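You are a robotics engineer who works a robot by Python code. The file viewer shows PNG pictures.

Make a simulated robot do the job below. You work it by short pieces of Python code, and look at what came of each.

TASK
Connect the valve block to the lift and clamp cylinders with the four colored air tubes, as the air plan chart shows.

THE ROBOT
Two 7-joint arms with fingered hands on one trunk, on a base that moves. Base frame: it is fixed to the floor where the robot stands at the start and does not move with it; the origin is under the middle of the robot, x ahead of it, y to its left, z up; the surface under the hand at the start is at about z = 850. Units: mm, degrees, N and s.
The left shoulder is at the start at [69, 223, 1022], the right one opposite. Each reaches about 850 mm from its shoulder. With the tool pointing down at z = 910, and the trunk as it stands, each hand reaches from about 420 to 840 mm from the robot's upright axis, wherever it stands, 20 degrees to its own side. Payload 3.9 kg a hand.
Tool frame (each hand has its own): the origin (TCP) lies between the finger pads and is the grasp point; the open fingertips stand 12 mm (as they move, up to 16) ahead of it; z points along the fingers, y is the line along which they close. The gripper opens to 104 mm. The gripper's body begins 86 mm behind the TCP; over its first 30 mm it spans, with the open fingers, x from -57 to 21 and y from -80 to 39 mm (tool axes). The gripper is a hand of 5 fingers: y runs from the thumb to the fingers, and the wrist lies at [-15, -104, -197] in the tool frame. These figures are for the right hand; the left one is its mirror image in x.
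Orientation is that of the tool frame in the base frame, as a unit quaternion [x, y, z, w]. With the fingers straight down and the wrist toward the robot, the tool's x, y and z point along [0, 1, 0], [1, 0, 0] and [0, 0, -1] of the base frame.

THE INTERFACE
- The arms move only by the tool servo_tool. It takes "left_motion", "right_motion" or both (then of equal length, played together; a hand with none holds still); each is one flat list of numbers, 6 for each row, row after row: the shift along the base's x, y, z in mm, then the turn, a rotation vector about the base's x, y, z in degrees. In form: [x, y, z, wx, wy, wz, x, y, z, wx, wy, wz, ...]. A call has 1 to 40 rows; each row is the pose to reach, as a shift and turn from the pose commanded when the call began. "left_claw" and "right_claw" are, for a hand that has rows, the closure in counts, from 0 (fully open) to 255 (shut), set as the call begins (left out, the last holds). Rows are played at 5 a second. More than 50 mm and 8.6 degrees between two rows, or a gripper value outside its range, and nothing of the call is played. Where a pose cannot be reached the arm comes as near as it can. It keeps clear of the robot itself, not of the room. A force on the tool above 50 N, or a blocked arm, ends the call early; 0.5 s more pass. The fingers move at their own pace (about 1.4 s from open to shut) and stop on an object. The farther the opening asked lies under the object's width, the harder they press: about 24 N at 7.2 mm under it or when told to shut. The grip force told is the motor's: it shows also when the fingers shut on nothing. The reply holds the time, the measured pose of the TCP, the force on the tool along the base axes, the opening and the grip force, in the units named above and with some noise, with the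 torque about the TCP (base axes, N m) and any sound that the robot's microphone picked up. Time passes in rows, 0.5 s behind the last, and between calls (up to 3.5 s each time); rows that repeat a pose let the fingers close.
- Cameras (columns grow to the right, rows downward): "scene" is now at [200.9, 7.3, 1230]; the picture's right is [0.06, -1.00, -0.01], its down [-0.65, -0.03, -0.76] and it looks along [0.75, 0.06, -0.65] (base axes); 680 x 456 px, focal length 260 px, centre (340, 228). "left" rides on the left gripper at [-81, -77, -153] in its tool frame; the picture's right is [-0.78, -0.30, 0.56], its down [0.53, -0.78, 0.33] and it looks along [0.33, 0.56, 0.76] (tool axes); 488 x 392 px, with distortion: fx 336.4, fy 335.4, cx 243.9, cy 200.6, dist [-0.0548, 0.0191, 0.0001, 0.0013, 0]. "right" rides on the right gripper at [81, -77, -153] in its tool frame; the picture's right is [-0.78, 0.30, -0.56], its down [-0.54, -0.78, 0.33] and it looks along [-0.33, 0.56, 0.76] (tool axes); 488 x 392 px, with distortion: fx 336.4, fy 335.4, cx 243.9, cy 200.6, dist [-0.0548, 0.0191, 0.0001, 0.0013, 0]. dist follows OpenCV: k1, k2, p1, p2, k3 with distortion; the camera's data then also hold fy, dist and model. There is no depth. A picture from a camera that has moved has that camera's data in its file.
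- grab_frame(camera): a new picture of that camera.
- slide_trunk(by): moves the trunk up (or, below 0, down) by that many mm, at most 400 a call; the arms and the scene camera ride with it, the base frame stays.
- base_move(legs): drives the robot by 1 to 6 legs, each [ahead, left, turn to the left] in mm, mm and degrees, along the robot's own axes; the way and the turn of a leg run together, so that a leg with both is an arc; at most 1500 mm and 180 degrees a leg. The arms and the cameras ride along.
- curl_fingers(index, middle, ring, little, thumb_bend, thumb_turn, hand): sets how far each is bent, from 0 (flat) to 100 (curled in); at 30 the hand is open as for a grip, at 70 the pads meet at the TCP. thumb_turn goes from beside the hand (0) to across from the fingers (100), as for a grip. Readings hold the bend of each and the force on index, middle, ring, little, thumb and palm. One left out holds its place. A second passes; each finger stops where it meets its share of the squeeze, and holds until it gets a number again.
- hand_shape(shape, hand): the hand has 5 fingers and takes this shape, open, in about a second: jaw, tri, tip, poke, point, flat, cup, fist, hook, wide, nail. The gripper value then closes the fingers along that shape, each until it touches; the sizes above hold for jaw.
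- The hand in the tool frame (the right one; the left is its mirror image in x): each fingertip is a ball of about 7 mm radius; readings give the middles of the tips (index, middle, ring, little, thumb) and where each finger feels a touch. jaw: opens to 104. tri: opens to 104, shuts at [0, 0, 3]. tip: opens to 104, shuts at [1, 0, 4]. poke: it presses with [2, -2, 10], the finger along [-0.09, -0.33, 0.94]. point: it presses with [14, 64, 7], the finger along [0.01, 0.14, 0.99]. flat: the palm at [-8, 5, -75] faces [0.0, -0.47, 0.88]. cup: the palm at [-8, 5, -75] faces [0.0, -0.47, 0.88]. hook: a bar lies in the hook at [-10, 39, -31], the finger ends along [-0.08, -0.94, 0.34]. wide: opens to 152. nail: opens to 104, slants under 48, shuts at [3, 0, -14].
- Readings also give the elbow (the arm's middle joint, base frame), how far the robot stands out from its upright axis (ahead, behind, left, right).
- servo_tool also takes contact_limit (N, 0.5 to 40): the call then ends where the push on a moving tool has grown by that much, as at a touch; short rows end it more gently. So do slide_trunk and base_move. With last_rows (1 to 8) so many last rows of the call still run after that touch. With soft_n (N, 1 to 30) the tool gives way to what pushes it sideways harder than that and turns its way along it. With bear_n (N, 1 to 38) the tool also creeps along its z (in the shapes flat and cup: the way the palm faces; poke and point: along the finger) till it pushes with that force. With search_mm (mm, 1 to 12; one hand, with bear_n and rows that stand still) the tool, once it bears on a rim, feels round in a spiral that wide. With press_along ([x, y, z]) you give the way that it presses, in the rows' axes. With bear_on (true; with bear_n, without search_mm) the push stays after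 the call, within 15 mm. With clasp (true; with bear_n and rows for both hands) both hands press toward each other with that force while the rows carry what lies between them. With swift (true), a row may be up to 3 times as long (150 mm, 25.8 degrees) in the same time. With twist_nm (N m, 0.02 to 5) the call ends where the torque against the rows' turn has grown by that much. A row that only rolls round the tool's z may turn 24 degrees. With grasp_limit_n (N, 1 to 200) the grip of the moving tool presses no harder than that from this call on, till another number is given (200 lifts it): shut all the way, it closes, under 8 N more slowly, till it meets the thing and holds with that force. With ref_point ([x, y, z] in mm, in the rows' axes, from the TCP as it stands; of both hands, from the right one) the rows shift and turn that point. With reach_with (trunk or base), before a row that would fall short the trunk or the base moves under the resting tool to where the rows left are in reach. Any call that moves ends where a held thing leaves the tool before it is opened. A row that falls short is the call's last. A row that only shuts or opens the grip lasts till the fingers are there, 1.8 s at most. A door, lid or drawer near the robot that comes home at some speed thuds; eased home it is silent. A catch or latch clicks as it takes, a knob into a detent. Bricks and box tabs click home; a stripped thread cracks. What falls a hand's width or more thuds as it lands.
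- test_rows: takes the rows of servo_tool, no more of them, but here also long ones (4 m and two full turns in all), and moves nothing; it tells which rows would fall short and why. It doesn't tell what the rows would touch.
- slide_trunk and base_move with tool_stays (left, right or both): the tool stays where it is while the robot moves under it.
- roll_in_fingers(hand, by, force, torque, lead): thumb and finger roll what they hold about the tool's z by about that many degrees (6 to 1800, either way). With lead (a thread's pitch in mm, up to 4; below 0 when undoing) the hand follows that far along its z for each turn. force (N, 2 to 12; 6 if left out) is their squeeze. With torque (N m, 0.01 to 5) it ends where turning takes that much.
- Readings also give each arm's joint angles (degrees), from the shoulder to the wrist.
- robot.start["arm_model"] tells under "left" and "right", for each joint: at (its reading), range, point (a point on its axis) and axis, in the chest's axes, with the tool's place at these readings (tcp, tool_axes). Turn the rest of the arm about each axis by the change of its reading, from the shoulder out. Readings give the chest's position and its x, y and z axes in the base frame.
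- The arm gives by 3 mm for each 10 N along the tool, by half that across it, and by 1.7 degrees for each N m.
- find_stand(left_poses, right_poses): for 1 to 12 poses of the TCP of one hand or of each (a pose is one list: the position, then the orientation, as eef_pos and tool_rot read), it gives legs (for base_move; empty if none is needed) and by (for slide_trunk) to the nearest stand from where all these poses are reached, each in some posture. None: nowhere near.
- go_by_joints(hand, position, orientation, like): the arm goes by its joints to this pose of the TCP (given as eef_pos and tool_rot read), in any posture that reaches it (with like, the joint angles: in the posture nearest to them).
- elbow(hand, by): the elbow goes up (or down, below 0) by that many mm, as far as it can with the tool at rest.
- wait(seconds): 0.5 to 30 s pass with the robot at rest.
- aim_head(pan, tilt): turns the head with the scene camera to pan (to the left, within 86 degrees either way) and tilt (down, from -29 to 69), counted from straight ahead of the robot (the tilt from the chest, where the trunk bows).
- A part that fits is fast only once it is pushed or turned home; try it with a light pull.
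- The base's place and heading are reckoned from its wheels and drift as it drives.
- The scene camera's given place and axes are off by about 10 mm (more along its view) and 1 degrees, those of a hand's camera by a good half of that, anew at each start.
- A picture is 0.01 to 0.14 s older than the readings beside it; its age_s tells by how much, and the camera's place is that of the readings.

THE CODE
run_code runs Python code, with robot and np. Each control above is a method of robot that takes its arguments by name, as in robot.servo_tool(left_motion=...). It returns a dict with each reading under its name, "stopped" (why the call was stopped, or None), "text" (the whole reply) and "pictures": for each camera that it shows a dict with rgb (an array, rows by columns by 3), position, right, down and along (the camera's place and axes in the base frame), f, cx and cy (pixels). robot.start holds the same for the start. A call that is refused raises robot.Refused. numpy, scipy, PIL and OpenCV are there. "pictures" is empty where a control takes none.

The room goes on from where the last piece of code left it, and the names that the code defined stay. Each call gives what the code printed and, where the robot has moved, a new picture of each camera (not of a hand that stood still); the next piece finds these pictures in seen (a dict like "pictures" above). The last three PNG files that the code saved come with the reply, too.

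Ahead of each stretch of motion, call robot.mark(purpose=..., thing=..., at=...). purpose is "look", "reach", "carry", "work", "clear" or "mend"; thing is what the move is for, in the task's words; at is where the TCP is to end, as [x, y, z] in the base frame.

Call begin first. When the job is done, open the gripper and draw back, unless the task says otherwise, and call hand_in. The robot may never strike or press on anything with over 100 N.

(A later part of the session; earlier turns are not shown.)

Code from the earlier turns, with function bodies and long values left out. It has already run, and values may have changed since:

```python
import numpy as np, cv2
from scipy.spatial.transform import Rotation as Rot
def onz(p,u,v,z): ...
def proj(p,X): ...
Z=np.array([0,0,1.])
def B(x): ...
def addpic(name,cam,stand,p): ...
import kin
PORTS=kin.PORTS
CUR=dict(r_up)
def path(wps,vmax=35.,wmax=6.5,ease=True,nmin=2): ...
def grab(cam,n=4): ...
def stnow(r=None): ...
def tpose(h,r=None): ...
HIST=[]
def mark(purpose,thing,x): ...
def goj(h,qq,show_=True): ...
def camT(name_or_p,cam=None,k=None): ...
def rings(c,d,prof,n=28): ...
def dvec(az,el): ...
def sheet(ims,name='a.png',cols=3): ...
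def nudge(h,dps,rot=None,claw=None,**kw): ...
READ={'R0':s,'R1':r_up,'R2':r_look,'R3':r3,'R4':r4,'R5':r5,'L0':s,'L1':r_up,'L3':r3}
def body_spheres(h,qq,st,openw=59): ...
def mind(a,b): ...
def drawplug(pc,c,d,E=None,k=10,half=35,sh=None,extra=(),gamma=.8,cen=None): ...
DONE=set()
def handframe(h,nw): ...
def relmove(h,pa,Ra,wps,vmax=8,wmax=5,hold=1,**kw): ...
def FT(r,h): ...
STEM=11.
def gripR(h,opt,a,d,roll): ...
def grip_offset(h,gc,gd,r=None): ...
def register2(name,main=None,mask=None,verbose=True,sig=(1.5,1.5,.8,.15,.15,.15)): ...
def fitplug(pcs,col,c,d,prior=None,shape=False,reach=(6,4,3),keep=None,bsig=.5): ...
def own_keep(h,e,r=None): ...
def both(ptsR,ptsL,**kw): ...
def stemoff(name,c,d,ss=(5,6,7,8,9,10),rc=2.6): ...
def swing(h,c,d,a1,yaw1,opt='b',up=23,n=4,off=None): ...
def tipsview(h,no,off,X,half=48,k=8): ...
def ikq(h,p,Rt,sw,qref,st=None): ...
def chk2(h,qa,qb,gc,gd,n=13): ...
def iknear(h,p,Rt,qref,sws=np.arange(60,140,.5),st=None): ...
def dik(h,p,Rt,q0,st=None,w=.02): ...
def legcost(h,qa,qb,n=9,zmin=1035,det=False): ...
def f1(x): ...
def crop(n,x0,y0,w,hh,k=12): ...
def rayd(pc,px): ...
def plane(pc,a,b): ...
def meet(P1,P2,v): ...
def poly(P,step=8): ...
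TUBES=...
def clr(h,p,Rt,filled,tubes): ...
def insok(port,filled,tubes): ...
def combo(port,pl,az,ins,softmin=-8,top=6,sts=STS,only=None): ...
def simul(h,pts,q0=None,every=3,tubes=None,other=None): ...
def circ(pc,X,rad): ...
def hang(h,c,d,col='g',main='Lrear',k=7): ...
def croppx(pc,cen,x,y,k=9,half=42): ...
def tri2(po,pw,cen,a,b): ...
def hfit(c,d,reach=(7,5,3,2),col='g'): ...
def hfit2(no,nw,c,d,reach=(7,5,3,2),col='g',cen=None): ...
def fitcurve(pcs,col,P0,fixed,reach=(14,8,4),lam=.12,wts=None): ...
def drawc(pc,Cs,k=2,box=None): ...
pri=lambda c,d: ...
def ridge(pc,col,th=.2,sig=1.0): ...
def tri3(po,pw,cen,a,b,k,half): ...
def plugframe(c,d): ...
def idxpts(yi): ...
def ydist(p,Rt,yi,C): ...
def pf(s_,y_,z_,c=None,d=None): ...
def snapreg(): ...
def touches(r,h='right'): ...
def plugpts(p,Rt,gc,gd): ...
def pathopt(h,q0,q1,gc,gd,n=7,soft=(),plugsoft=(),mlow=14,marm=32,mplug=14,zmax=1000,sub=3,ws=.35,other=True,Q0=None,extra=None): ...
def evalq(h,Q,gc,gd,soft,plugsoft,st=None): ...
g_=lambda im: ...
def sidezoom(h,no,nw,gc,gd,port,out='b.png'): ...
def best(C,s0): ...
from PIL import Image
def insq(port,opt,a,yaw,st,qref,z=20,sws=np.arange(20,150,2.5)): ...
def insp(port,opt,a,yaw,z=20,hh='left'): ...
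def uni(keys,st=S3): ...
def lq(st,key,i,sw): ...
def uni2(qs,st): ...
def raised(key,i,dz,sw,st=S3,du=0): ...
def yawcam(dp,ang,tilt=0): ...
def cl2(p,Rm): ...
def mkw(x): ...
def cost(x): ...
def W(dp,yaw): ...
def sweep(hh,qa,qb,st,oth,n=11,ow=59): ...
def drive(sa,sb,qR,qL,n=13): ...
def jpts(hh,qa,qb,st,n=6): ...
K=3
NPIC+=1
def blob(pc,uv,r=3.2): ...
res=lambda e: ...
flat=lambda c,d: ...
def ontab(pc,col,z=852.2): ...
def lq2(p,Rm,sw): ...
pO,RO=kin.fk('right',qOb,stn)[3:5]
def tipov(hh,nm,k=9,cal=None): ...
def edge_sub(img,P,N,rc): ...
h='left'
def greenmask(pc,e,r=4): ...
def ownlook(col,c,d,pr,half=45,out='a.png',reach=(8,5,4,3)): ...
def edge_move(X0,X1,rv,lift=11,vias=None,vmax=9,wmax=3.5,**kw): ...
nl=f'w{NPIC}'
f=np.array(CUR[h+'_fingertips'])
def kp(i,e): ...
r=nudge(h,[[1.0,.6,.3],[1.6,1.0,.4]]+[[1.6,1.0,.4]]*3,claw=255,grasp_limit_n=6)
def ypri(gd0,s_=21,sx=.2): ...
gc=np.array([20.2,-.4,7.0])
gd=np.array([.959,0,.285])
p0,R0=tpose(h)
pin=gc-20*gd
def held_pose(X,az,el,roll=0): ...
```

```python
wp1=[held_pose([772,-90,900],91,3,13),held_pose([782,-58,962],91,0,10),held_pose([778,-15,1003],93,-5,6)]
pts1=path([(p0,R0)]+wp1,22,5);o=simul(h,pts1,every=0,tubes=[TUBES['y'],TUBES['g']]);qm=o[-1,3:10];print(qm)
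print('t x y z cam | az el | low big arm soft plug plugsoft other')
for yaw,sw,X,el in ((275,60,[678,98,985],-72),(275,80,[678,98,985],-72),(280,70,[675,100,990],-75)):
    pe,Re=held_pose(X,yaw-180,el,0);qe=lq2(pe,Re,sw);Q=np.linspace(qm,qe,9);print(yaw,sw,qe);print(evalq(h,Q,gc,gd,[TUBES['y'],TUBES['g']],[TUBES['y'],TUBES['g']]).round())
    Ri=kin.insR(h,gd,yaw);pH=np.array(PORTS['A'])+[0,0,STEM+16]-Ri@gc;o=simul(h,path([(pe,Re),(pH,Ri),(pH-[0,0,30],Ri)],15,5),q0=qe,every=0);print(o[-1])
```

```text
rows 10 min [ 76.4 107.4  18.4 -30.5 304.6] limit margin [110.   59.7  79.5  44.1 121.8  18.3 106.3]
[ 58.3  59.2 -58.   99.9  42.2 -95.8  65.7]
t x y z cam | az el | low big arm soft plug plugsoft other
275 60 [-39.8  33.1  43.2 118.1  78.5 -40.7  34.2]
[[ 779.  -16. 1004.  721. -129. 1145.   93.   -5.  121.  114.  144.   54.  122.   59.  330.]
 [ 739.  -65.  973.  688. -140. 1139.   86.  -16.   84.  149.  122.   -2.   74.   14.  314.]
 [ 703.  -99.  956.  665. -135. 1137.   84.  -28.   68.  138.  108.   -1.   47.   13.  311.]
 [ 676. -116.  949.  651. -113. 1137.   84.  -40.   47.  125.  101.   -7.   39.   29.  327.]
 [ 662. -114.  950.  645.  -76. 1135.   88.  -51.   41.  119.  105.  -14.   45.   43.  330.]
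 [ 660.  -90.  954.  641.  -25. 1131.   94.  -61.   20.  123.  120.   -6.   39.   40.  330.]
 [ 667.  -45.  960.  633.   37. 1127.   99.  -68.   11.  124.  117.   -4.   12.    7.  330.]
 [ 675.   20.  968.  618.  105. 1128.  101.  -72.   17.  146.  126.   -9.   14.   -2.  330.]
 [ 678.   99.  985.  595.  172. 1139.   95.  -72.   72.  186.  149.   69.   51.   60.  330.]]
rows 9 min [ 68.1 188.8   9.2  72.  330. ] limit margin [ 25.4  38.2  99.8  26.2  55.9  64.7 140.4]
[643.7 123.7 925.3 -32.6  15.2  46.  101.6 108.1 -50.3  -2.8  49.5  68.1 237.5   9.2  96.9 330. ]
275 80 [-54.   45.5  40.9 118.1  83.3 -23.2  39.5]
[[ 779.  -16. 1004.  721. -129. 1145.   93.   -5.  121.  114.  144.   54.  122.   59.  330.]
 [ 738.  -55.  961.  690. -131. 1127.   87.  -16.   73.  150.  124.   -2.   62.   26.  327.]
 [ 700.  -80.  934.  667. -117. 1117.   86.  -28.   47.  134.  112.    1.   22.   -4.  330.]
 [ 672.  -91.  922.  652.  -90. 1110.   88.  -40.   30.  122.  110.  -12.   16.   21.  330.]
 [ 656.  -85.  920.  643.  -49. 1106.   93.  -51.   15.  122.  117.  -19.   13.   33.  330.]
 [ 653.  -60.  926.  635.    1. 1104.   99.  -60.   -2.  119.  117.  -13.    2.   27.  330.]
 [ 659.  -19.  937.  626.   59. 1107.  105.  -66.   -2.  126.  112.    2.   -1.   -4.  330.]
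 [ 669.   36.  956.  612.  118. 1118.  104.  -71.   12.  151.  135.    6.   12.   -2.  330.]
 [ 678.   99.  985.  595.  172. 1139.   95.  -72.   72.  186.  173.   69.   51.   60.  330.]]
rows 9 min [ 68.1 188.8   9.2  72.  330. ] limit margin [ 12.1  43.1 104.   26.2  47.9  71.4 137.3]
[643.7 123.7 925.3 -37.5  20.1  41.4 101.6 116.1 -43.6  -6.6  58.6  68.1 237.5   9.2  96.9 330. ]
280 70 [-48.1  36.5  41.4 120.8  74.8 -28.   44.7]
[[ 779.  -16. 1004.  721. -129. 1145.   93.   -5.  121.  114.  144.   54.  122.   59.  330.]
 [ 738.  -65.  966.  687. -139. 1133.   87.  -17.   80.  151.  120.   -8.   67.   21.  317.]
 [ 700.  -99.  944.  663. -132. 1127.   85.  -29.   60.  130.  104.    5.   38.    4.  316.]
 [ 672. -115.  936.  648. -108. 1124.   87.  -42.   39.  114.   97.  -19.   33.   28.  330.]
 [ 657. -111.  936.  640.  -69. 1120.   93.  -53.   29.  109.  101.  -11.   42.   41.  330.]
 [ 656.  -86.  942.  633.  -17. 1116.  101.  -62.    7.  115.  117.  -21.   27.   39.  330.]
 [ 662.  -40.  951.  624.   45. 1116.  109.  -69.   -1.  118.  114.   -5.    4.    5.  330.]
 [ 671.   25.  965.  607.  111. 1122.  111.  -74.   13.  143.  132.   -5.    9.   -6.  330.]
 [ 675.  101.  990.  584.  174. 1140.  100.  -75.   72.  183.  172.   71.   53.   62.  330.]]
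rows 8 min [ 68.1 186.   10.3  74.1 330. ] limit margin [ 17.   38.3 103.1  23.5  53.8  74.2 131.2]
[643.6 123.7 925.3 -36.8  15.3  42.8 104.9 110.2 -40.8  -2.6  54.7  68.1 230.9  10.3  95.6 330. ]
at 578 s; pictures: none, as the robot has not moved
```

```python
wp1=[held_pose([772,-90,900],91,3,13),held_pose([784,-62,975],91,0,10),held_pose([786,-40,1005],92,0,8)]
pts1=path([(p0,R0)]+wp1,22,5);o=simul(h,pts1,every=0,tubes=[TUBES['y'],TUBES['g']]);qm=o[-1,3:10];print(qm)
print('t x y z cam | az el | low big arm soft plug plugsoft other')
for sw,X,el in ((35,[770,55,1005],-15),(45,[770,55,1005],-15),(40,[755,65,1010],-28)):
    pe,Re=held_pose(X,96,el,4);qe=lq2(pe,Re,sw);Q=np.linspace(qm,qe,6);print(sw,X,qe);print(evalq(h,Q,gc,gd,[TUBES['y'],TUBES['g']],[TUBES['y'],TUBES['g']]).round())
    Ri=kin.insR(h,gd,277);pH=np.array(PORTS['A'])+[0,0,STEM+16]-Ri@gc
    o=simul(h,path([(pe,Re),held_pose([720,95,1002],98,-48,0),held_pose([672,118,985],97,-74,0),(pH,Ri),(pH-[0,0,30],Ri)],22,6),q0=qe,every=4)
```

```text
rows 9 min [ 76.8 104.4  18.9 -30.1 304.6] limit margin [107.3  59.8  79.5  51.8 123.4  14.5 109.7]
[  62.7   51.8  -60.6   92.2   40.6 -100.5   61. ]
t x y z cam | az el | low big arm soft plug plugsoft other
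35 [770, 55, 1005] [  18.1   39.9    7.   109.8   19.  -103.9   37.8]
[[ 787.  -41. 1006.  732. -165. 1139.   92.    0.  132.  104.  137.   46.  130.   49.  314.]
 [ 777.  -57. 1009.  715. -166. 1151.   89.   -5.  128.  115.  126.   35.  125.   33.  302.]
 [ 773.  -57. 1011.  707. -153. 1161.   87.   -9.  126.  120.  116.   34.  126.   31.  307.]
 [ 772.  -38. 1013.  706. -127. 1166.   88.  -12.  122.  121.  112.   45.  125.   43.  329.]
 [ 773.   -1. 1011.  709.  -87. 1166.   91.  -14.  122.  120.  115.   68.  123.   62.  330.]
 [ 771.   54. 1005.  712.  -36. 1161.   96.  -15.  117.  123.  127.   73.  116.   73.  330.]]
   x y z | q1..q7 | sw arm big low soft other
[[ 767.1   57.6 1006.2   15.9   39.4   10.1  111.4   20.4 -102.8   38.    34.   125.8  127.2  115.9   73.   330. ]
 [ 734.    85.8 1004.7   -0.3   28.5   35.7  120.9   33.   -91.2   35.5   23.8   79.5  164.5  101.5   73.7  330. ]
 [ 693.2  110.5  996.6   -8.7   14.4   55.5  121.1   55.3  -81.1   25.6   17.    50.6  183.    95.4   83.   330. ]
 [ 646.4  123.3  964.8  -11.3    1.1   67.   111.4   80.1  -78.     9.9   14.2   44.1  221.6   45.    93.8  330. ]
 [ 643.6  123.7  925.3  -10.3   -1.1   67.6  103.    83.9  -77.4    1.2   13.    43.6  235.5    9.7   96.4  330. ]]
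rows 16 min [ 42.9 127.2   9.7  72.8 330. ] limit margin [ 54.7  21.9  79.2  21.4  80.1  12.2 133.9]
45 [770, 55, 1005] [  17.3   47.7    1.3  109.8   26.  -100.6   45.8]
[[ 787.  -41. 1006.  732. -165. 1139.   92.    0.  132.  104.  137.   46.  130.   49.  314.]
 [ 777.  -47. 1002.  719. -158. 1145.   90.   -4.  123.  114.  129.   37.  121.   38.  312.]
 [ 772.  -41. 1001.  713. -141. 1151.   90.   -8.  116.  120.  124.   38.  116.   38.  322.]
 [ 770.  -22. 1001.  711. -114. 1156.   91.  -12.  113.  122.  124.   49.  114.   50.  330.]
 [ 771.   10. 1003.  711.  -79. 1159.   93.  -14.  116.  122.  129.   62.  114.   57.  330.]
 [ 771.   54. 1005.  712.  -36. 1161.   96.  -15.  117.  123.  140.   73.  116.   73.  330.]]
   x y z | q1..q7 | sw arm big low soft other
[[ 767.1   57.6 1006.2   14.4   47.5    4.9  111.4   27.3  -99.2   46.2   44.3  142.8  127.2  115.9   73.   330. ]
 [ 734.    85.8 1004.7   -6.1   35.7   33.1  120.9   37.4  -85.8   43.1   34.2  101.9  164.5  101.5   73.7  330. ]
 [ 693.2  110.5  996.6  -16.1   19.5   51.9  121.1   58.7  -73.2   30.8   27.3   66.9  183.    95.4   83.   330. ]
 [ 646.4  123.3  964.8  -18.3    4.5   61.4  111.4   84.9  -69.7   11.    24.    60.9  221.6   45.    93.8  330. ]
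 [ 643.6  123.7  925.3  -16.7    1.9   61.5  103.    89.2  -69.8    1.7   22.4   57.1  235.5    9.7   96.4  330. ]]
rows 16 min [ 57.1 127.2   9.7  72.8 330. ] limit margin [ 47.5  24.9  85.1  21.4  74.8  15.8 125.5]
40 [755, 65, 1010] [  5.7  44.5  17.8 114.9  33.8 -93.9  45. ]
[[ 787.  -41. 1006.  732. -165. 1139.   92.    0.  132.  104.  137.   46.  130.   49.  314.]
 [ 768.  -60.  999.  712. -160. 1150.   89.   -8.  118.  122.  126.   24.  113.   23.  306.]
 [ 758.  -59.  999.  703. -138. 1162.   88.  -16.  108.  132.  119.   19.  105.   16.  318.]
 [ 755.  -38. 1001.  700. -100. 1171.   90.  -22.  102.  136.  122.   32.  103.   29.  330.]
 [ 756.    4. 1004.  698.  -49. 1177.   92.  -26.  105.  136.  134.   51.  105.   45.  330.]
 [ 756.   65. 1010.  693.   11. 1181.   96.  -28.  112.  139.  136.   73.  108.   69.  330.]]
   x y z | q1..q7 | sw arm big low soft other
[[ 751.3   68.7 1010.7    3.1   43.2   21.3  116.3   34.7  -92.5   44.8   38.8  129.2  144.2  110.2   73.4  330. ]
 [ 713.3   99.4 1001.7  -12.2   26.5   44.4  122.6   46.6  -78.6   37.7   29.3   78.7  170.4   96.9   77.3  330. ]
 [ 670.6  119.   985.6  -17.8   11.8   57.8  117.2   72.3  -70.2   21.3   25.3   58.6  202.3   74.4   88.7  330. ]
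 [ 643.6  123.7  932.7  -16.7    2.1   61.8  104.3   88.9  -70.1    3.1   22.3   58.   232.9   15.8   95.4  330. ]
 [ 643.6  123.7  925.3  -16.5    1.9   61.7  103.    89.1  -70.     1.7   22.1   56.9  235.5    9.7   96.4  330. ]]
rows 14 min [ 56.9 144.2   9.7  73.4 330. ] limit margin [ 47.7  24.9  85.   21.4  74.9  22.5 127.2]
at 578 s; pictures: none, as the robot has not moved
```

```python
pe,Re=held_pose([770,55,1005],96,-15,4);qe=lq2(pe,Re,50)
mark('carry','red tube plug to port A',np.array(PORTS['A'])+[0,0,48])
r=relmove(h,p0,R0,wp1,vmax=22,wmax=5,hold=0,grasp_limit_n=9);print(r['left_fingertips'][0],r['left_fingertips'][4],touches(r,h))
t_=touches(r,h)
if r['stopped'] is None and t_ and t_[0][0] and t_[0][4]:
    r=goj(h,qe);print(r['left_fingertips'][0],r['left_fingertips'][4],touches(r,h))
p_,R_=tpose(h);c2,d2,gc1,gd1=ownlook('r',p_+R_@gc,R_@gd,ypri(gd,20),reach=(10,6,4,3))
sc=grab('scene',6);Image.fromarray(g_(sc['rgb'])).crop((230,130,470,270)).resize((1680,980),Image.LANCZOS).save('s.png')
```

```text
t 580.3 stopped: None | trunk [-383.0, 8.0] chest [ 130.5  -50.6 1268.9]
left T [ 786.7  -41.5 1004.7] F(t) [-0.2 -0.1  0.2] Tq [0.03, -0.02, 0.05] w 8.9 gf 3.7 ff [4.1, 0.0, 0.0, 0.0, 4.1, 0.1] 
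    q [62.3, 51.8, -60.4, 92.7, 40.4, -100.9, 61.2] sw 73 clear 137
  >> left_touch : [[-1.2, 6.2, 1.9], None, None, None, [0.9, -6.8, 2.0]]
  >> left joints allow a turn about the tool's z of : [130.0, -100.0]
[-0.6, 11.1, 4.4] [-0.5, -11.2, 2.9] [[[-1.2, 6.2, 1.9], None, None, None, [0.9, -6.8, 2.0]]]
t 582.7 stopped: None | trunk [-383.0, 8.0] chest [ 130.   -51.2 1269.7]
left T [ 770.6   54.3 1005.9] F(t) [-0.9 -0.7 -0.5] Tq [0.02, 0.02, -0.02] w 8.8 gf 4.2 ff [4.0, 0.0, 0.0, 0.1, 4.0, 0.0] 
    q [17.1, 51.4, -1.2, 110.0, 29.1, -98.9, 49.4] sw 50 clear 146
  >> left_touch : [[-1.1, 6.2, 2.4], None, None, None, [1.0, -6.6, 2.0]]
[-0.6, 11.1, 4.4] [-0.5, -11.2, 2.9] [[[-1.1, 6.2, 2.4], None, None, None, [1.0, -6.6, 2.0]]]
front [ 771.6   73.  1004.6] az 95.3 el -5.8 [(28, -0.37, 0.16)] in hand [19.7  0.6  2.6] [0.992, 0.004, 0.127] a 7.3
outward of index -4.4, of thumb -2.9; pinch 20.0 behind the front
tips [ 783.6   53.7 1001.5] [ 761.6   51.8 1004.5]
at 583 s; pictures: scene, left, a.png, s.png
```

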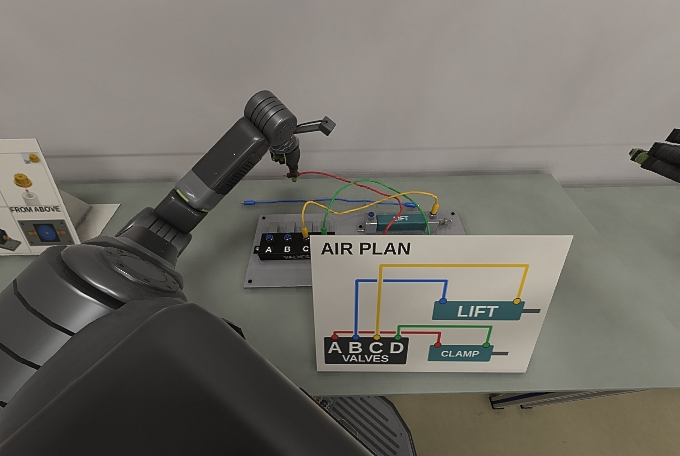

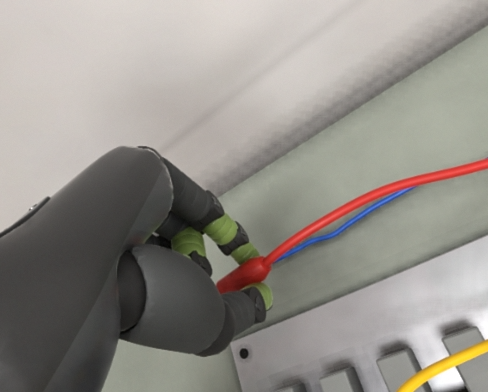

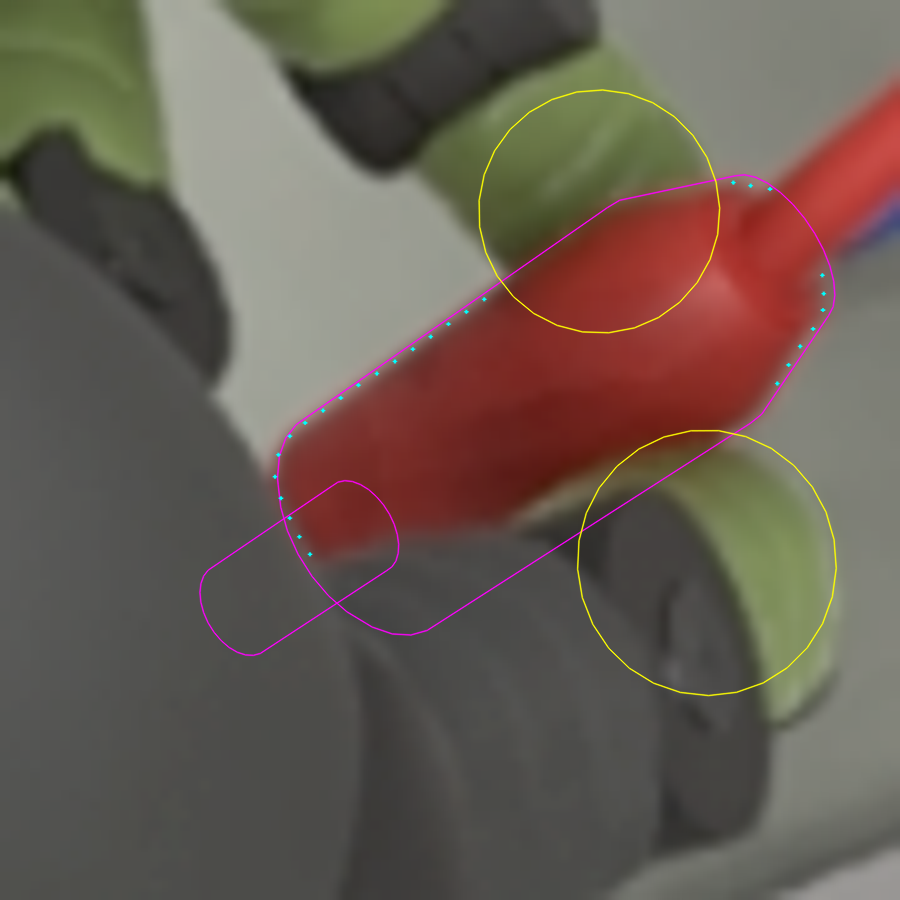

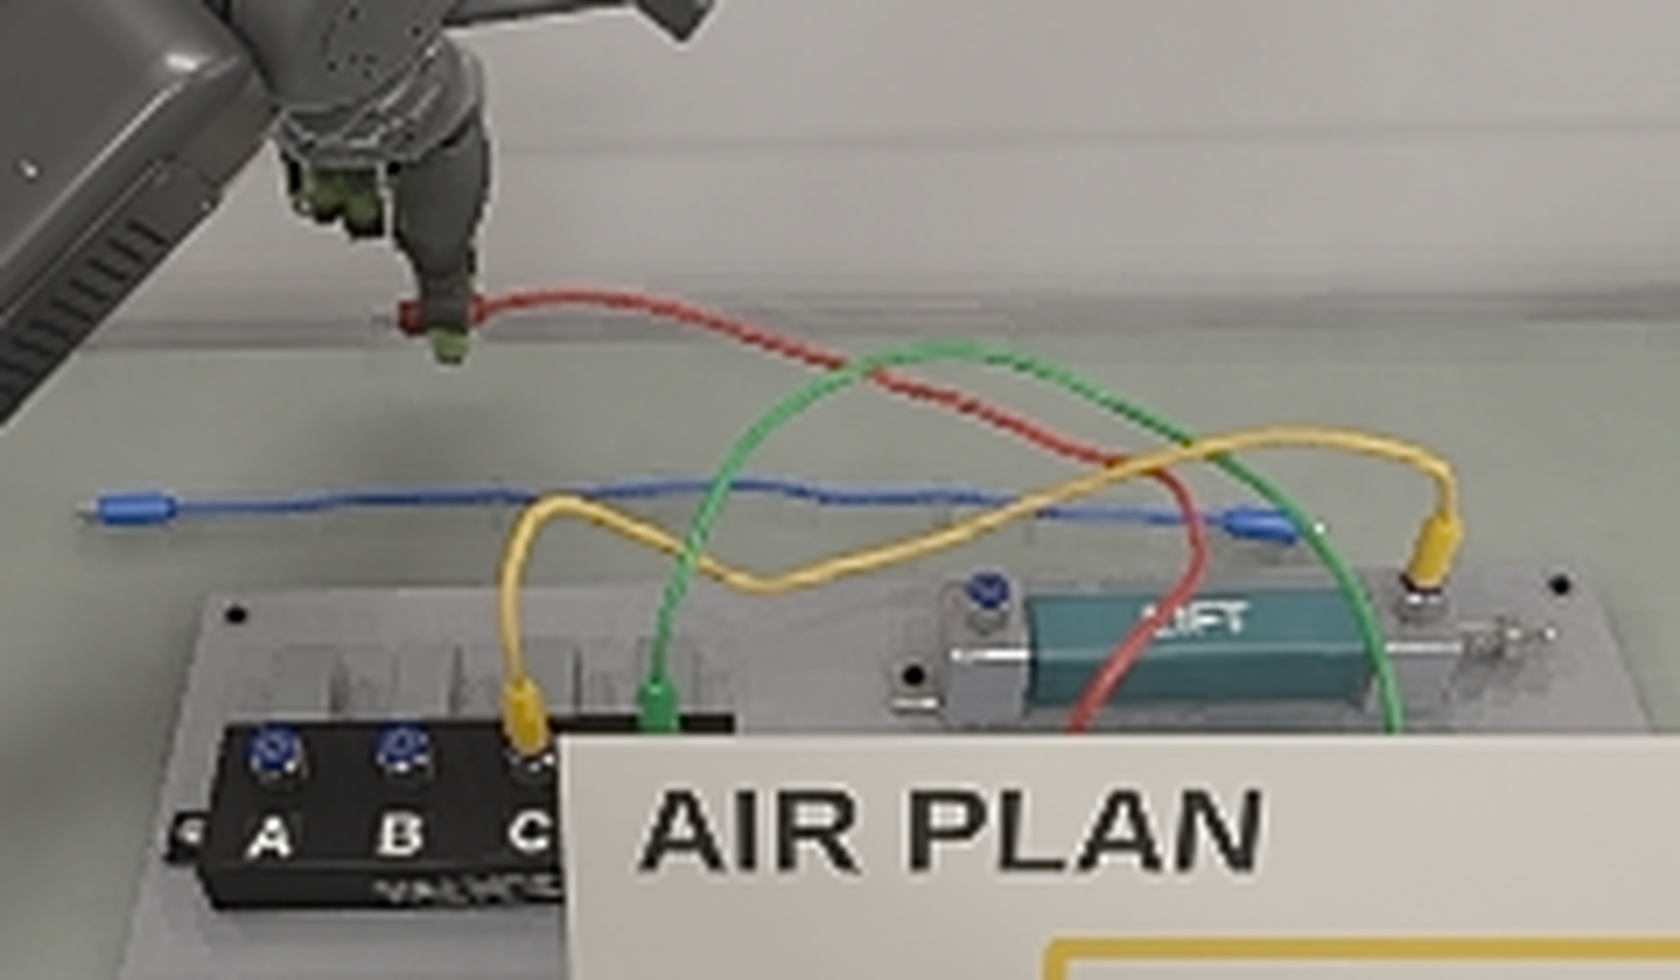

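```python
gc=np.array([19.7,-.2,2.8]);gd=np.array([.99,0,.14]);gd/=np.linalg.norm(gd);pin=gc-20*gd;p0,R0=tpose(h);stn=stnow()
pr0,Rr0=tpose('right');qr0=np.array(CUR['right_joint angles'])
def sim2(ptsL,ptsR,qL=None,qR=None,every=2):
    qL=np.array(CUR['left_joint angles'] if qL is None else qL);qR=np.array(CUR['right_joint angles'] if qR is None else qR);tab=[];stn=stnow()
    for i in range(max(len(ptsR),len(ptsL))):
        a_,b_=ptsR[min(i,len(ptsR)-1)],ptsL[min(i,len(ptsL)-1)];qR=dik('right',*a_,qR);qL=dik('left',*b_,qL);sL=body_spheres('left',qL,stn,16);sR=body_spheres('right',qR,stn,23)
        tab.append([*b_[0],*qL,(kin.dbig(sL[0])-sL[1]).min(),*clr('left',*b_,sorted(DONE),list(TUBES[k] for k in 'yg'))[1:],*a_[0],*qR,(kin.dbig(sR[0])-sR[1]).min(),mind(sR,sL)])
    tab=np.array(tab);print('L xyz q big low soft | R xyz q big gap');print(np.r_[tab[::every],tab[-1:]].round().astype(int));return qL,qR
wpA=[held_pose([745,110,1003],100,-8,3),held_pose([705,172,997],102,-14,0)]
ptsL1=path([(p0,R0)]+wpA,16,5)
pW=pO+[-70,-230,90];RW=Rot.from_euler('z',-18,degrees=True).as_matrix()@RO
ptsR1=path([(pr0,Rr0),(pW,RW)],32,7);print(len(ptsL1),len(ptsR1),np.degrees(Rot.from_matrix(RO@Rr0.T).magnitude()))
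qL1,qR1=sim2(ptsL1,ptsR1)
Ri=kin.insR(h,gd,280);pH=np.array(PORTS['A'])+[0,0,STEM+14]-Ri@gc
ptsL2=path([ptsL1[-1],held_pose([670,155,988],101,-50,0),held_pose([650,131,972],100,-78,0),(pH,Ri)],16,7);ptsR2=path([(pW,RW),(pO+[-25,-110,55],Rot.from_euler('z',-8,degrees=True).as_matrix()@RO),(pO,RO)],22,5);print(len(ptsL2),len(ptsR2))
sim2(ptsL2,ptsR2,qL1,qR1)
```

```text
11 13 48.556937649867216
L xyz q big low soft | R xyz q big gap
[[ 768   60 1006   16   52    0  110   29  -99   50  126  117   74  545 -494 1225  119   47 -126   90    8   37   15  108  330]
 [ 758   85 1005    8   53    7  114   30  -98   51  137  116   81  549 -438 1220  119   46 -124   98    7   30   11   99  330]
 [ 745  111 1003    0   53   15  117   31  -97   51  150  120   93  553 -378 1215  117   43 -121  104    6   23    8   90  330]
 [ 730  136 1001   -9   50   25  121   31  -95   49  166  128  109  557 -318 1211  116   38 -118  109    5   16    5   80  330]
 [ 714  160  998  -16   45   35  124   31  -93   46  164  127  127  561 -258 1206  115   32 -116  112    3    9    3   72  294]
 [ 705  172  997  -19   42   39  126   32  -91   44  163  127  137  565 -198 1201  114   24 -114  113    2    4    2   60  248]
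 [ 705  172  997  -19   42   39  126   32  -91   44  163  127  137  567 -166 1199  115   20 -114  113    2    1    1   55  218]
 [ 705  172  997  -19   42   39  126   32  -91   44  163  127  137  567 -166 1199  115   20 -114  113    2    1    1   55  218]]
13 14
L xyz q big low soft | R xyz q big gap
[[ 702  171  997  -20   40   41  126   34  -90   43  164  127  136  571 -158 1197  114   18 -113  112    2    1    1   50  214]
 [ 689  166  994  -23   32   49  127   42  -83   39  171  122  131  586 -123 1189  112   13 -112  107    1    2    1   32  202]
 [ 676  159  990  -24   23   55  125   53  -75   34  184  111  125  600  -85 1177  109    6 -111  102    1    3    0   15  192]
 [ 665  151  986  -23   15   59  122   65  -70   27  200   94  118  612  -47 1164  106    0 -110   96    0    5    0    7  184]
 [ 656  138  979  -22    9   60  117   77  -67   19  204   73  107  622  -10 1148  103   -6 -109   90   -1    7   -1   11  174]
 [ 647  127  965  -19    2   62  110   89  -67   10  188   42   97  631   27 1130  100  -12 -109   83   -2    9   -3   25  153]
 [ 644  123  952  -16    0   63  104   95  -68    4  171   21   93  636   58 1112   96  -17 -110   77   -3   12   -4   37  136]
 [ 644  123  952  -16    0   63  104   95  -68    4  171   21   93  637   64 1109   96  -18 -110   75   -3   12   -4   35  130]]
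at 583 s; pictures: none, as the robot has not moved
```

```python
pW=pO+[-40,-230,110];ptsR1=path([(pr0,Rr0),(pW,RW)],34,7);qL1,qR1=sim2(ptsL1,ptsR1,every=4)
RZ=lambda a:Rot.from_euler('z',a,degrees=True).as_matrix()
ptsR2=path([(pW,RW),(pO+[-4,-95,90],RZ(-7)@RO),(pO+[2,-18,38],RZ(-1)@RO),(pO+[2,0,4],RO)],22,5);sim2(ptsL2,ptsR2,qL1,qR1)
mark('carry','red tube plug to port A',np.array(PORTS['A'])+[0,0,48])
r=both(ptsR1,ptsL1,left_claw=255,grasp_limit_n=12);print(r['left_fingertips'][0],r['left_fingertips'][4],touches(r,h),FT(r,h))
p_,R_=tpose(h);c2,d2,gc1,gd1=ownlook('r',p_+R_@gc,R_@gd,ypri(gd,20),reach=(10,6,4,3))
sc=grab('scene',6);Image.fromarray(g_(sc['rgb'])).crop((210,130,470,270)).resize((1820,980),Image.LANCZOS).save('s.png')
```

```text
L xyz q big low soft | R xyz q big gap
[[ 768   60 1006   16   52    0  110   29  -99   50  126  117   74  546 -494 1226  119   47 -126   90    8   37   15  109  330]
 [ 745  111 1003    0   53   15  117   31  -97   51  150  120   93  564 -378 1223  118   41 -121  102    6   24    8   99  330]
 [ 714  160  998  -16   45   35  124   31  -93   46  164  127  127  583 -258 1221  116   29 -116  107    4   12    5   70  289]
 [ 705  172  997  -19   42   39  126   32  -91   44  163  127  137  597 -166 1219  116   16 -113  106    3    6    3   59  213]
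 [ 705  172  997  -19   42   39  126   32  -91   44  163  127  137  597 -166 1219  116   16 -113  106    3    6    3   59  213]]
L xyz q big low soft | R xyz q big gap
[[ 702  171  997  -20   40   41  126   34  -90   43  164  127  136  600 -157 1218  116   15 -113  105    3    6    3   58  209]
 [ 689  166  994  -23   32   49  127   42  -83   39  171  122  131  613 -121 1216  115   10 -111  101    3    7    4   54  198]
 [ 676  159  990  -24   23   55  125   53  -75   34  184  111  125  624  -82 1210  113    4 -110   96    3    8    3   51  190]
 [ 665  151  986  -23   15   59  122   65  -70   27  200   94  118  632  -43 1202  111   -2 -109   91    2   10    3   50  185]
 [ 656  138  979  -22    9   60  117   77  -67   19  204   73  107  636   -4 1188  108   -8 -108   86    2   11    2   46  178]
 [ 647  127  965  -19    2   62  110   89  -67   10  188   42   97  639   29 1164  105  -13 -108   81    1   12    0   40  174]
 [ 644  123  952  -16    0   63  104   95  -68    4  171   21   93  639   55 1132  100  -17 -109   77   -1   13   -3   39  155]
 [ 644  123  952  -16    0   63  104   95  -68    4  171   21   93  639   64 1113   96  -19 -110   75   -2   13   -4   39  134]
 [ 644  123  952  -16    0   63  104   95  -68    4  171   21   93  639   64 1113   96  -19 -110   75   -2   13   -4   39  134]]
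t 586.7 stopped: None | trunk [-383.0, 8.0] chest [ 129.7  -48.3 1269.3]
left T [704.5 171.8 996.3] F(t) [-0.8 -0.2  0.1] Tq [0.02, 0.0, -0.02] w 7.9 gf 5.0 ff [5.4, 0.0, 0.0, 0.0, 5.4, 0.0] 
    q [-20.2, 43.2, 38.5, 126.2, 32.1, -91.2, 45.3] sw 48 clear 140
right T [ 597.3 -169.1 1217.1] F(t) [-0.9 -0.8  0.7] Tq [0.0, 0.0, -0.01] w 27.2 gf 0.1 ff [0.1, 0.1, 0.0, 0.0, 0.0, 0.1] 
    q [115.7, 17.5, -112.7, 106.2, -0.4, 6.0, 5.9] sw 118 clear 143
  >> left_touch : [[-0.1, 6.3, 2.1], None, None, None, [1.6, -6.8, 2.3]]
  >> left joints allow a turn about the tool's z of : [220.0, -110.0]
  >> right joints allow a turn about the tool's z of : [110.0, -70.0]
[-1.0, 11.1, 3.9] [1.3, -12.8, 3.1] [[[-0.1, 6.3, 2.1], None, None, None, [1.6, -6.8, 2.3]]] [-0.8 -0.2  0.1]
front [702.9 188.9 997. ] az 102.0 el -6.7 [(30, -0.63, 0.2)] in hand [17.6 -0.2 -2.6] [1.0, 0.002, 0.017] a 1.0
outward of index -6.8, of thumb -5.9; pinch 17.3 behind the front
tips [718.  172.6 992.3] [694.1 169.9 993. ]
at 587 s; pictures: scene, right, left, a.png, s.png
```

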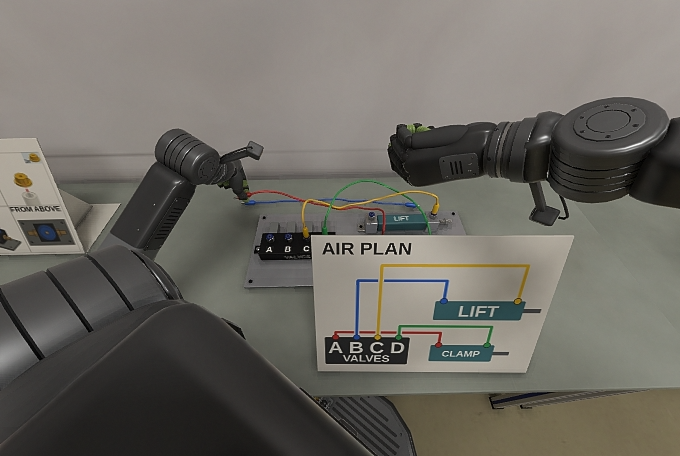

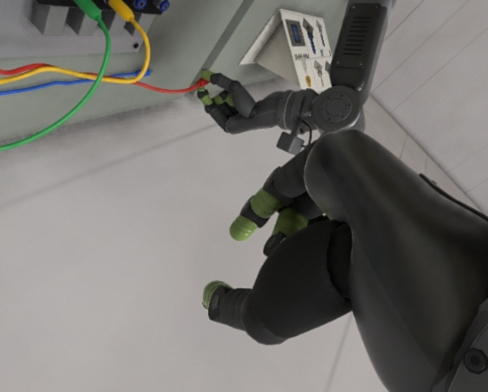

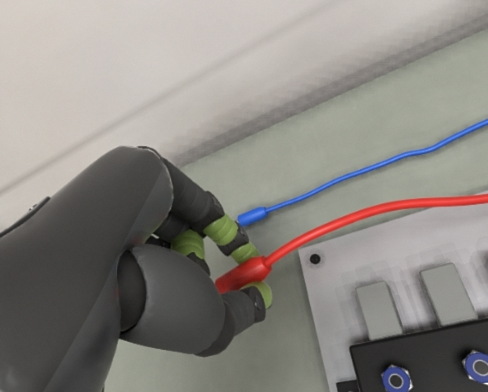

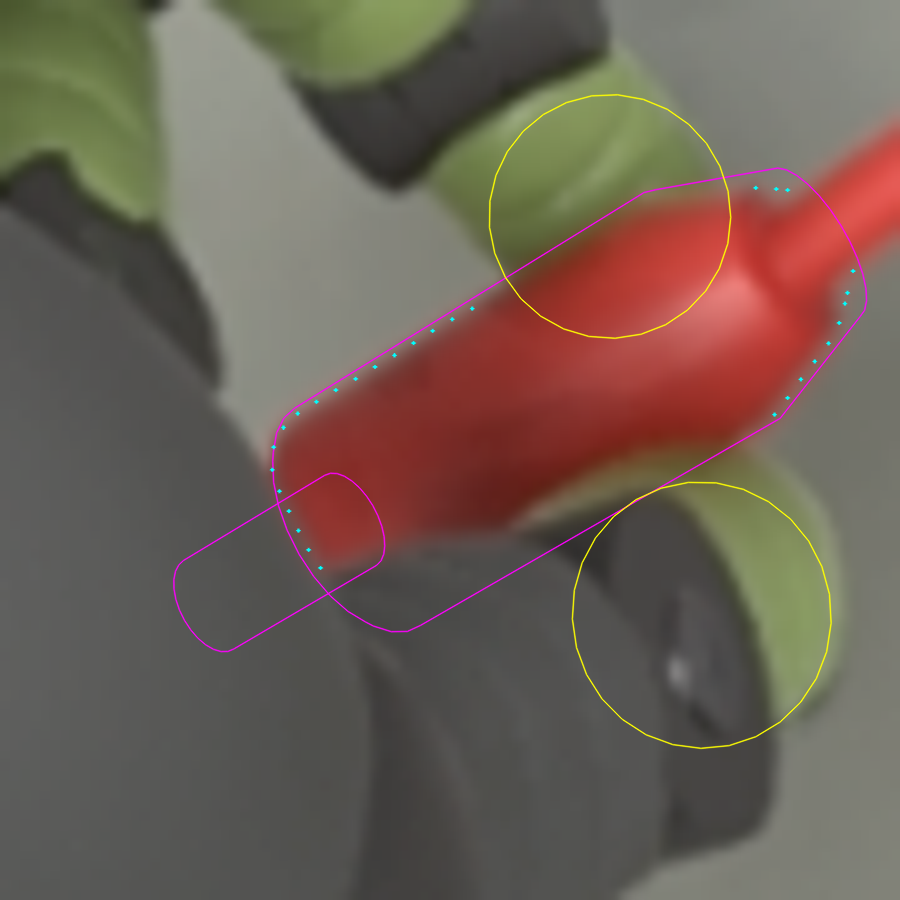

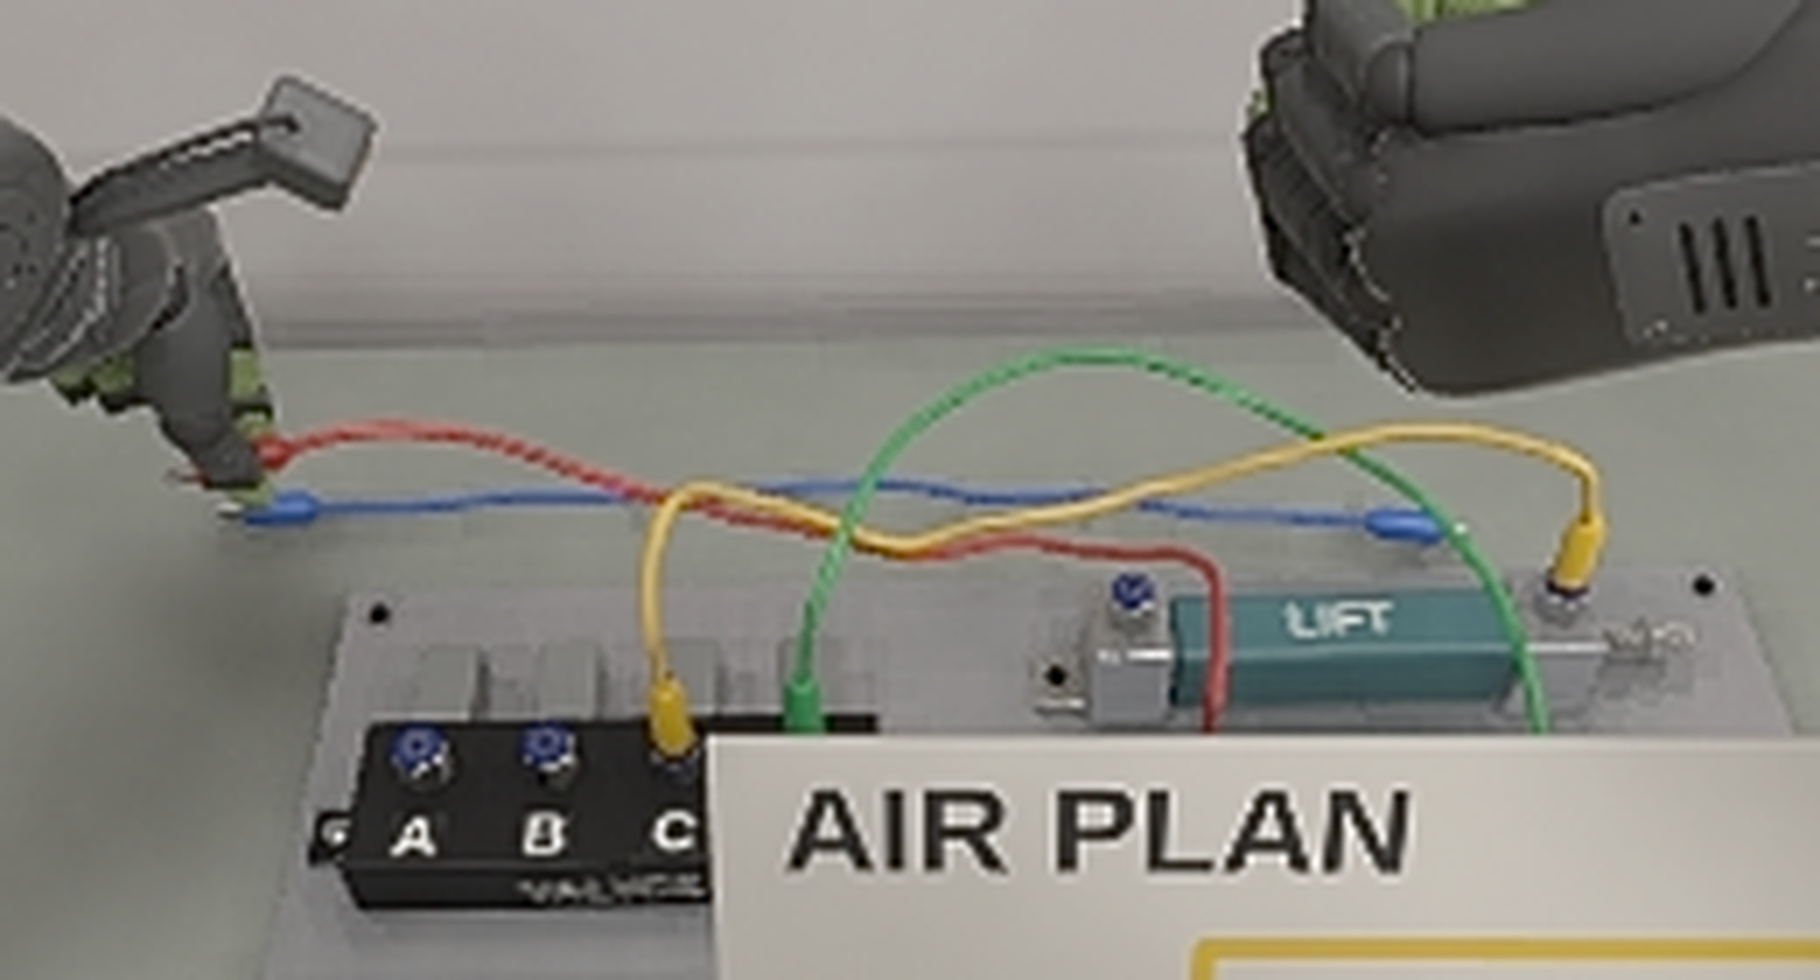

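```python
no,nw=snapreg();NPIC+=1;ns=f's{NPIC}';addpic(ns,'scene',K,grab('scene',10));READ[ns]=CUR;register2(ns,sig=(2,2,2,.2,.2,.2));ps=camT(ns);po,pw=camT(no),camT(nw)
p_h,R_h=handframe(h,nw);print('tcp-read',p_h-tpose(h)[0])
f=np.array(CUR[h+'_fingertips']);ft=p_h+f@R_h.T
def kp3(i,e):
    if i==1: return own_keep(h,e)
    pc=(po,pw,ps)[i];ok=np.ones(len(e),bool)
    for j in (0,4): ok&=np.linalg.norm(e-proj(pc,ft[j])[0],axis=1)>8*pc['f']/np.linalg.norm(ft[j]-pc['position'])
    return ok
c3,d3,sh,E,inf=fitplug([po,pw,ps],'r',c2+[0,3,-3],d2,reach=(6,4,3,3),keep=kp3);gc1,gd1=(c3-p_h)@R_h,d3@R_h;print(c3,d3.round(3).tolist(),inf,gc1,gd1.round(3).tolist());grip_offset(h,gc1,gd1)
sheet([drawplug(pc,c3,d3,e,k=k_,half=hf) for pc,e,k_,hf in zip((po,pw,ps),E,(12,7,20),(25,43,15))],'a.png')
PR,CRr=fitcurve([po,pw,ps],'r',[[590,-160,950],[605,-163,980],[650,-170,972],[700,-172,940],[722,-130,925],[722,-80,918],[722,-30,930],[722,20,955],[720,70,982],[716,115,1000],c3-33*d3],[0,10],reach=(24,14,8,4),lam=.1);print(PR.round().tolist(),np.linalg.norm(np.diff(CRr,axis=0),axis=1).sum())
PY,CY=fitcurve([po,ps],'y',TUBES['y'][np.linspace(0,len(TUBES['y'])-1,15).astype(int)],[0,14],reach=(14,8,4),lam=.2);print(PY.round().tolist())
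Cs=[(CY,(255,0,255)),(CRr,(0,255,255))]
sheet([drawc(ps,Cs,4,(220,170,460,250)),drawc(po,Cs,4,(0,0,240,160))],'b.png',cols=2)
```

```text
[0. 0. 0. 0. 0. 0.] [0. 0. 0. 0. 0. 0.]
s217 pe [0.13, 0.47, 0.13, -0.05, 0.01, -0.04] {'B': [0.1, 0.2], 'Lrear': [-0.1, -0.1]}
tcp-read [ 2.3 -0.2 -0.1]
[703.3 192.4 994.1] [-0.347, 0.916, 0.201] [(5, -0.17, 0.12), (30, -0.21, 0.07), (10, -0.12, 0.26)] [21.1  0.9 -0. ] [0.944, -0.148, -0.295]
outward of index 2.7, of thumb 2.8; pinch 20.6 behind the front
[[590.0, -160.0, 950.0], [636.0, -167.0, 978.0], [667.0, -160.0, 979.0], [688.0, -134.0, 960.0], [710.0, -103.0, 943.0], [715.0, -63.0, 929.0], [724.0, -11.0, 938.0], [727.0, 54.0, 957.0], [725.0, 113.0, 988.0], [704.0, 198.0, 995.0], [715.0, 162.0, 987.0]] 550.218742673323
[[645.0, 27.0, 940.0], [660.0, 29.0, 979.0], [689.0, 18.0, 989.0], [702.0, -3.0, 974.0], [711.0, -31.0, 952.0], [715.0, -54.0, 934.0], [723.0, -74.0, 931.0], [729.0, -98.0, 933.0], [731.0, -130.0, 938.0], [735.0, -167.0, 949.0], [737.0, -208.0, 961.0], [737.0, -247.0, 971.0], [732.0, -282.0, 974.0], [724.0, -308.0, 967.0], [712.0, -318.0, 950.0]]
at 587 s; pictures: a.png, b.png
```

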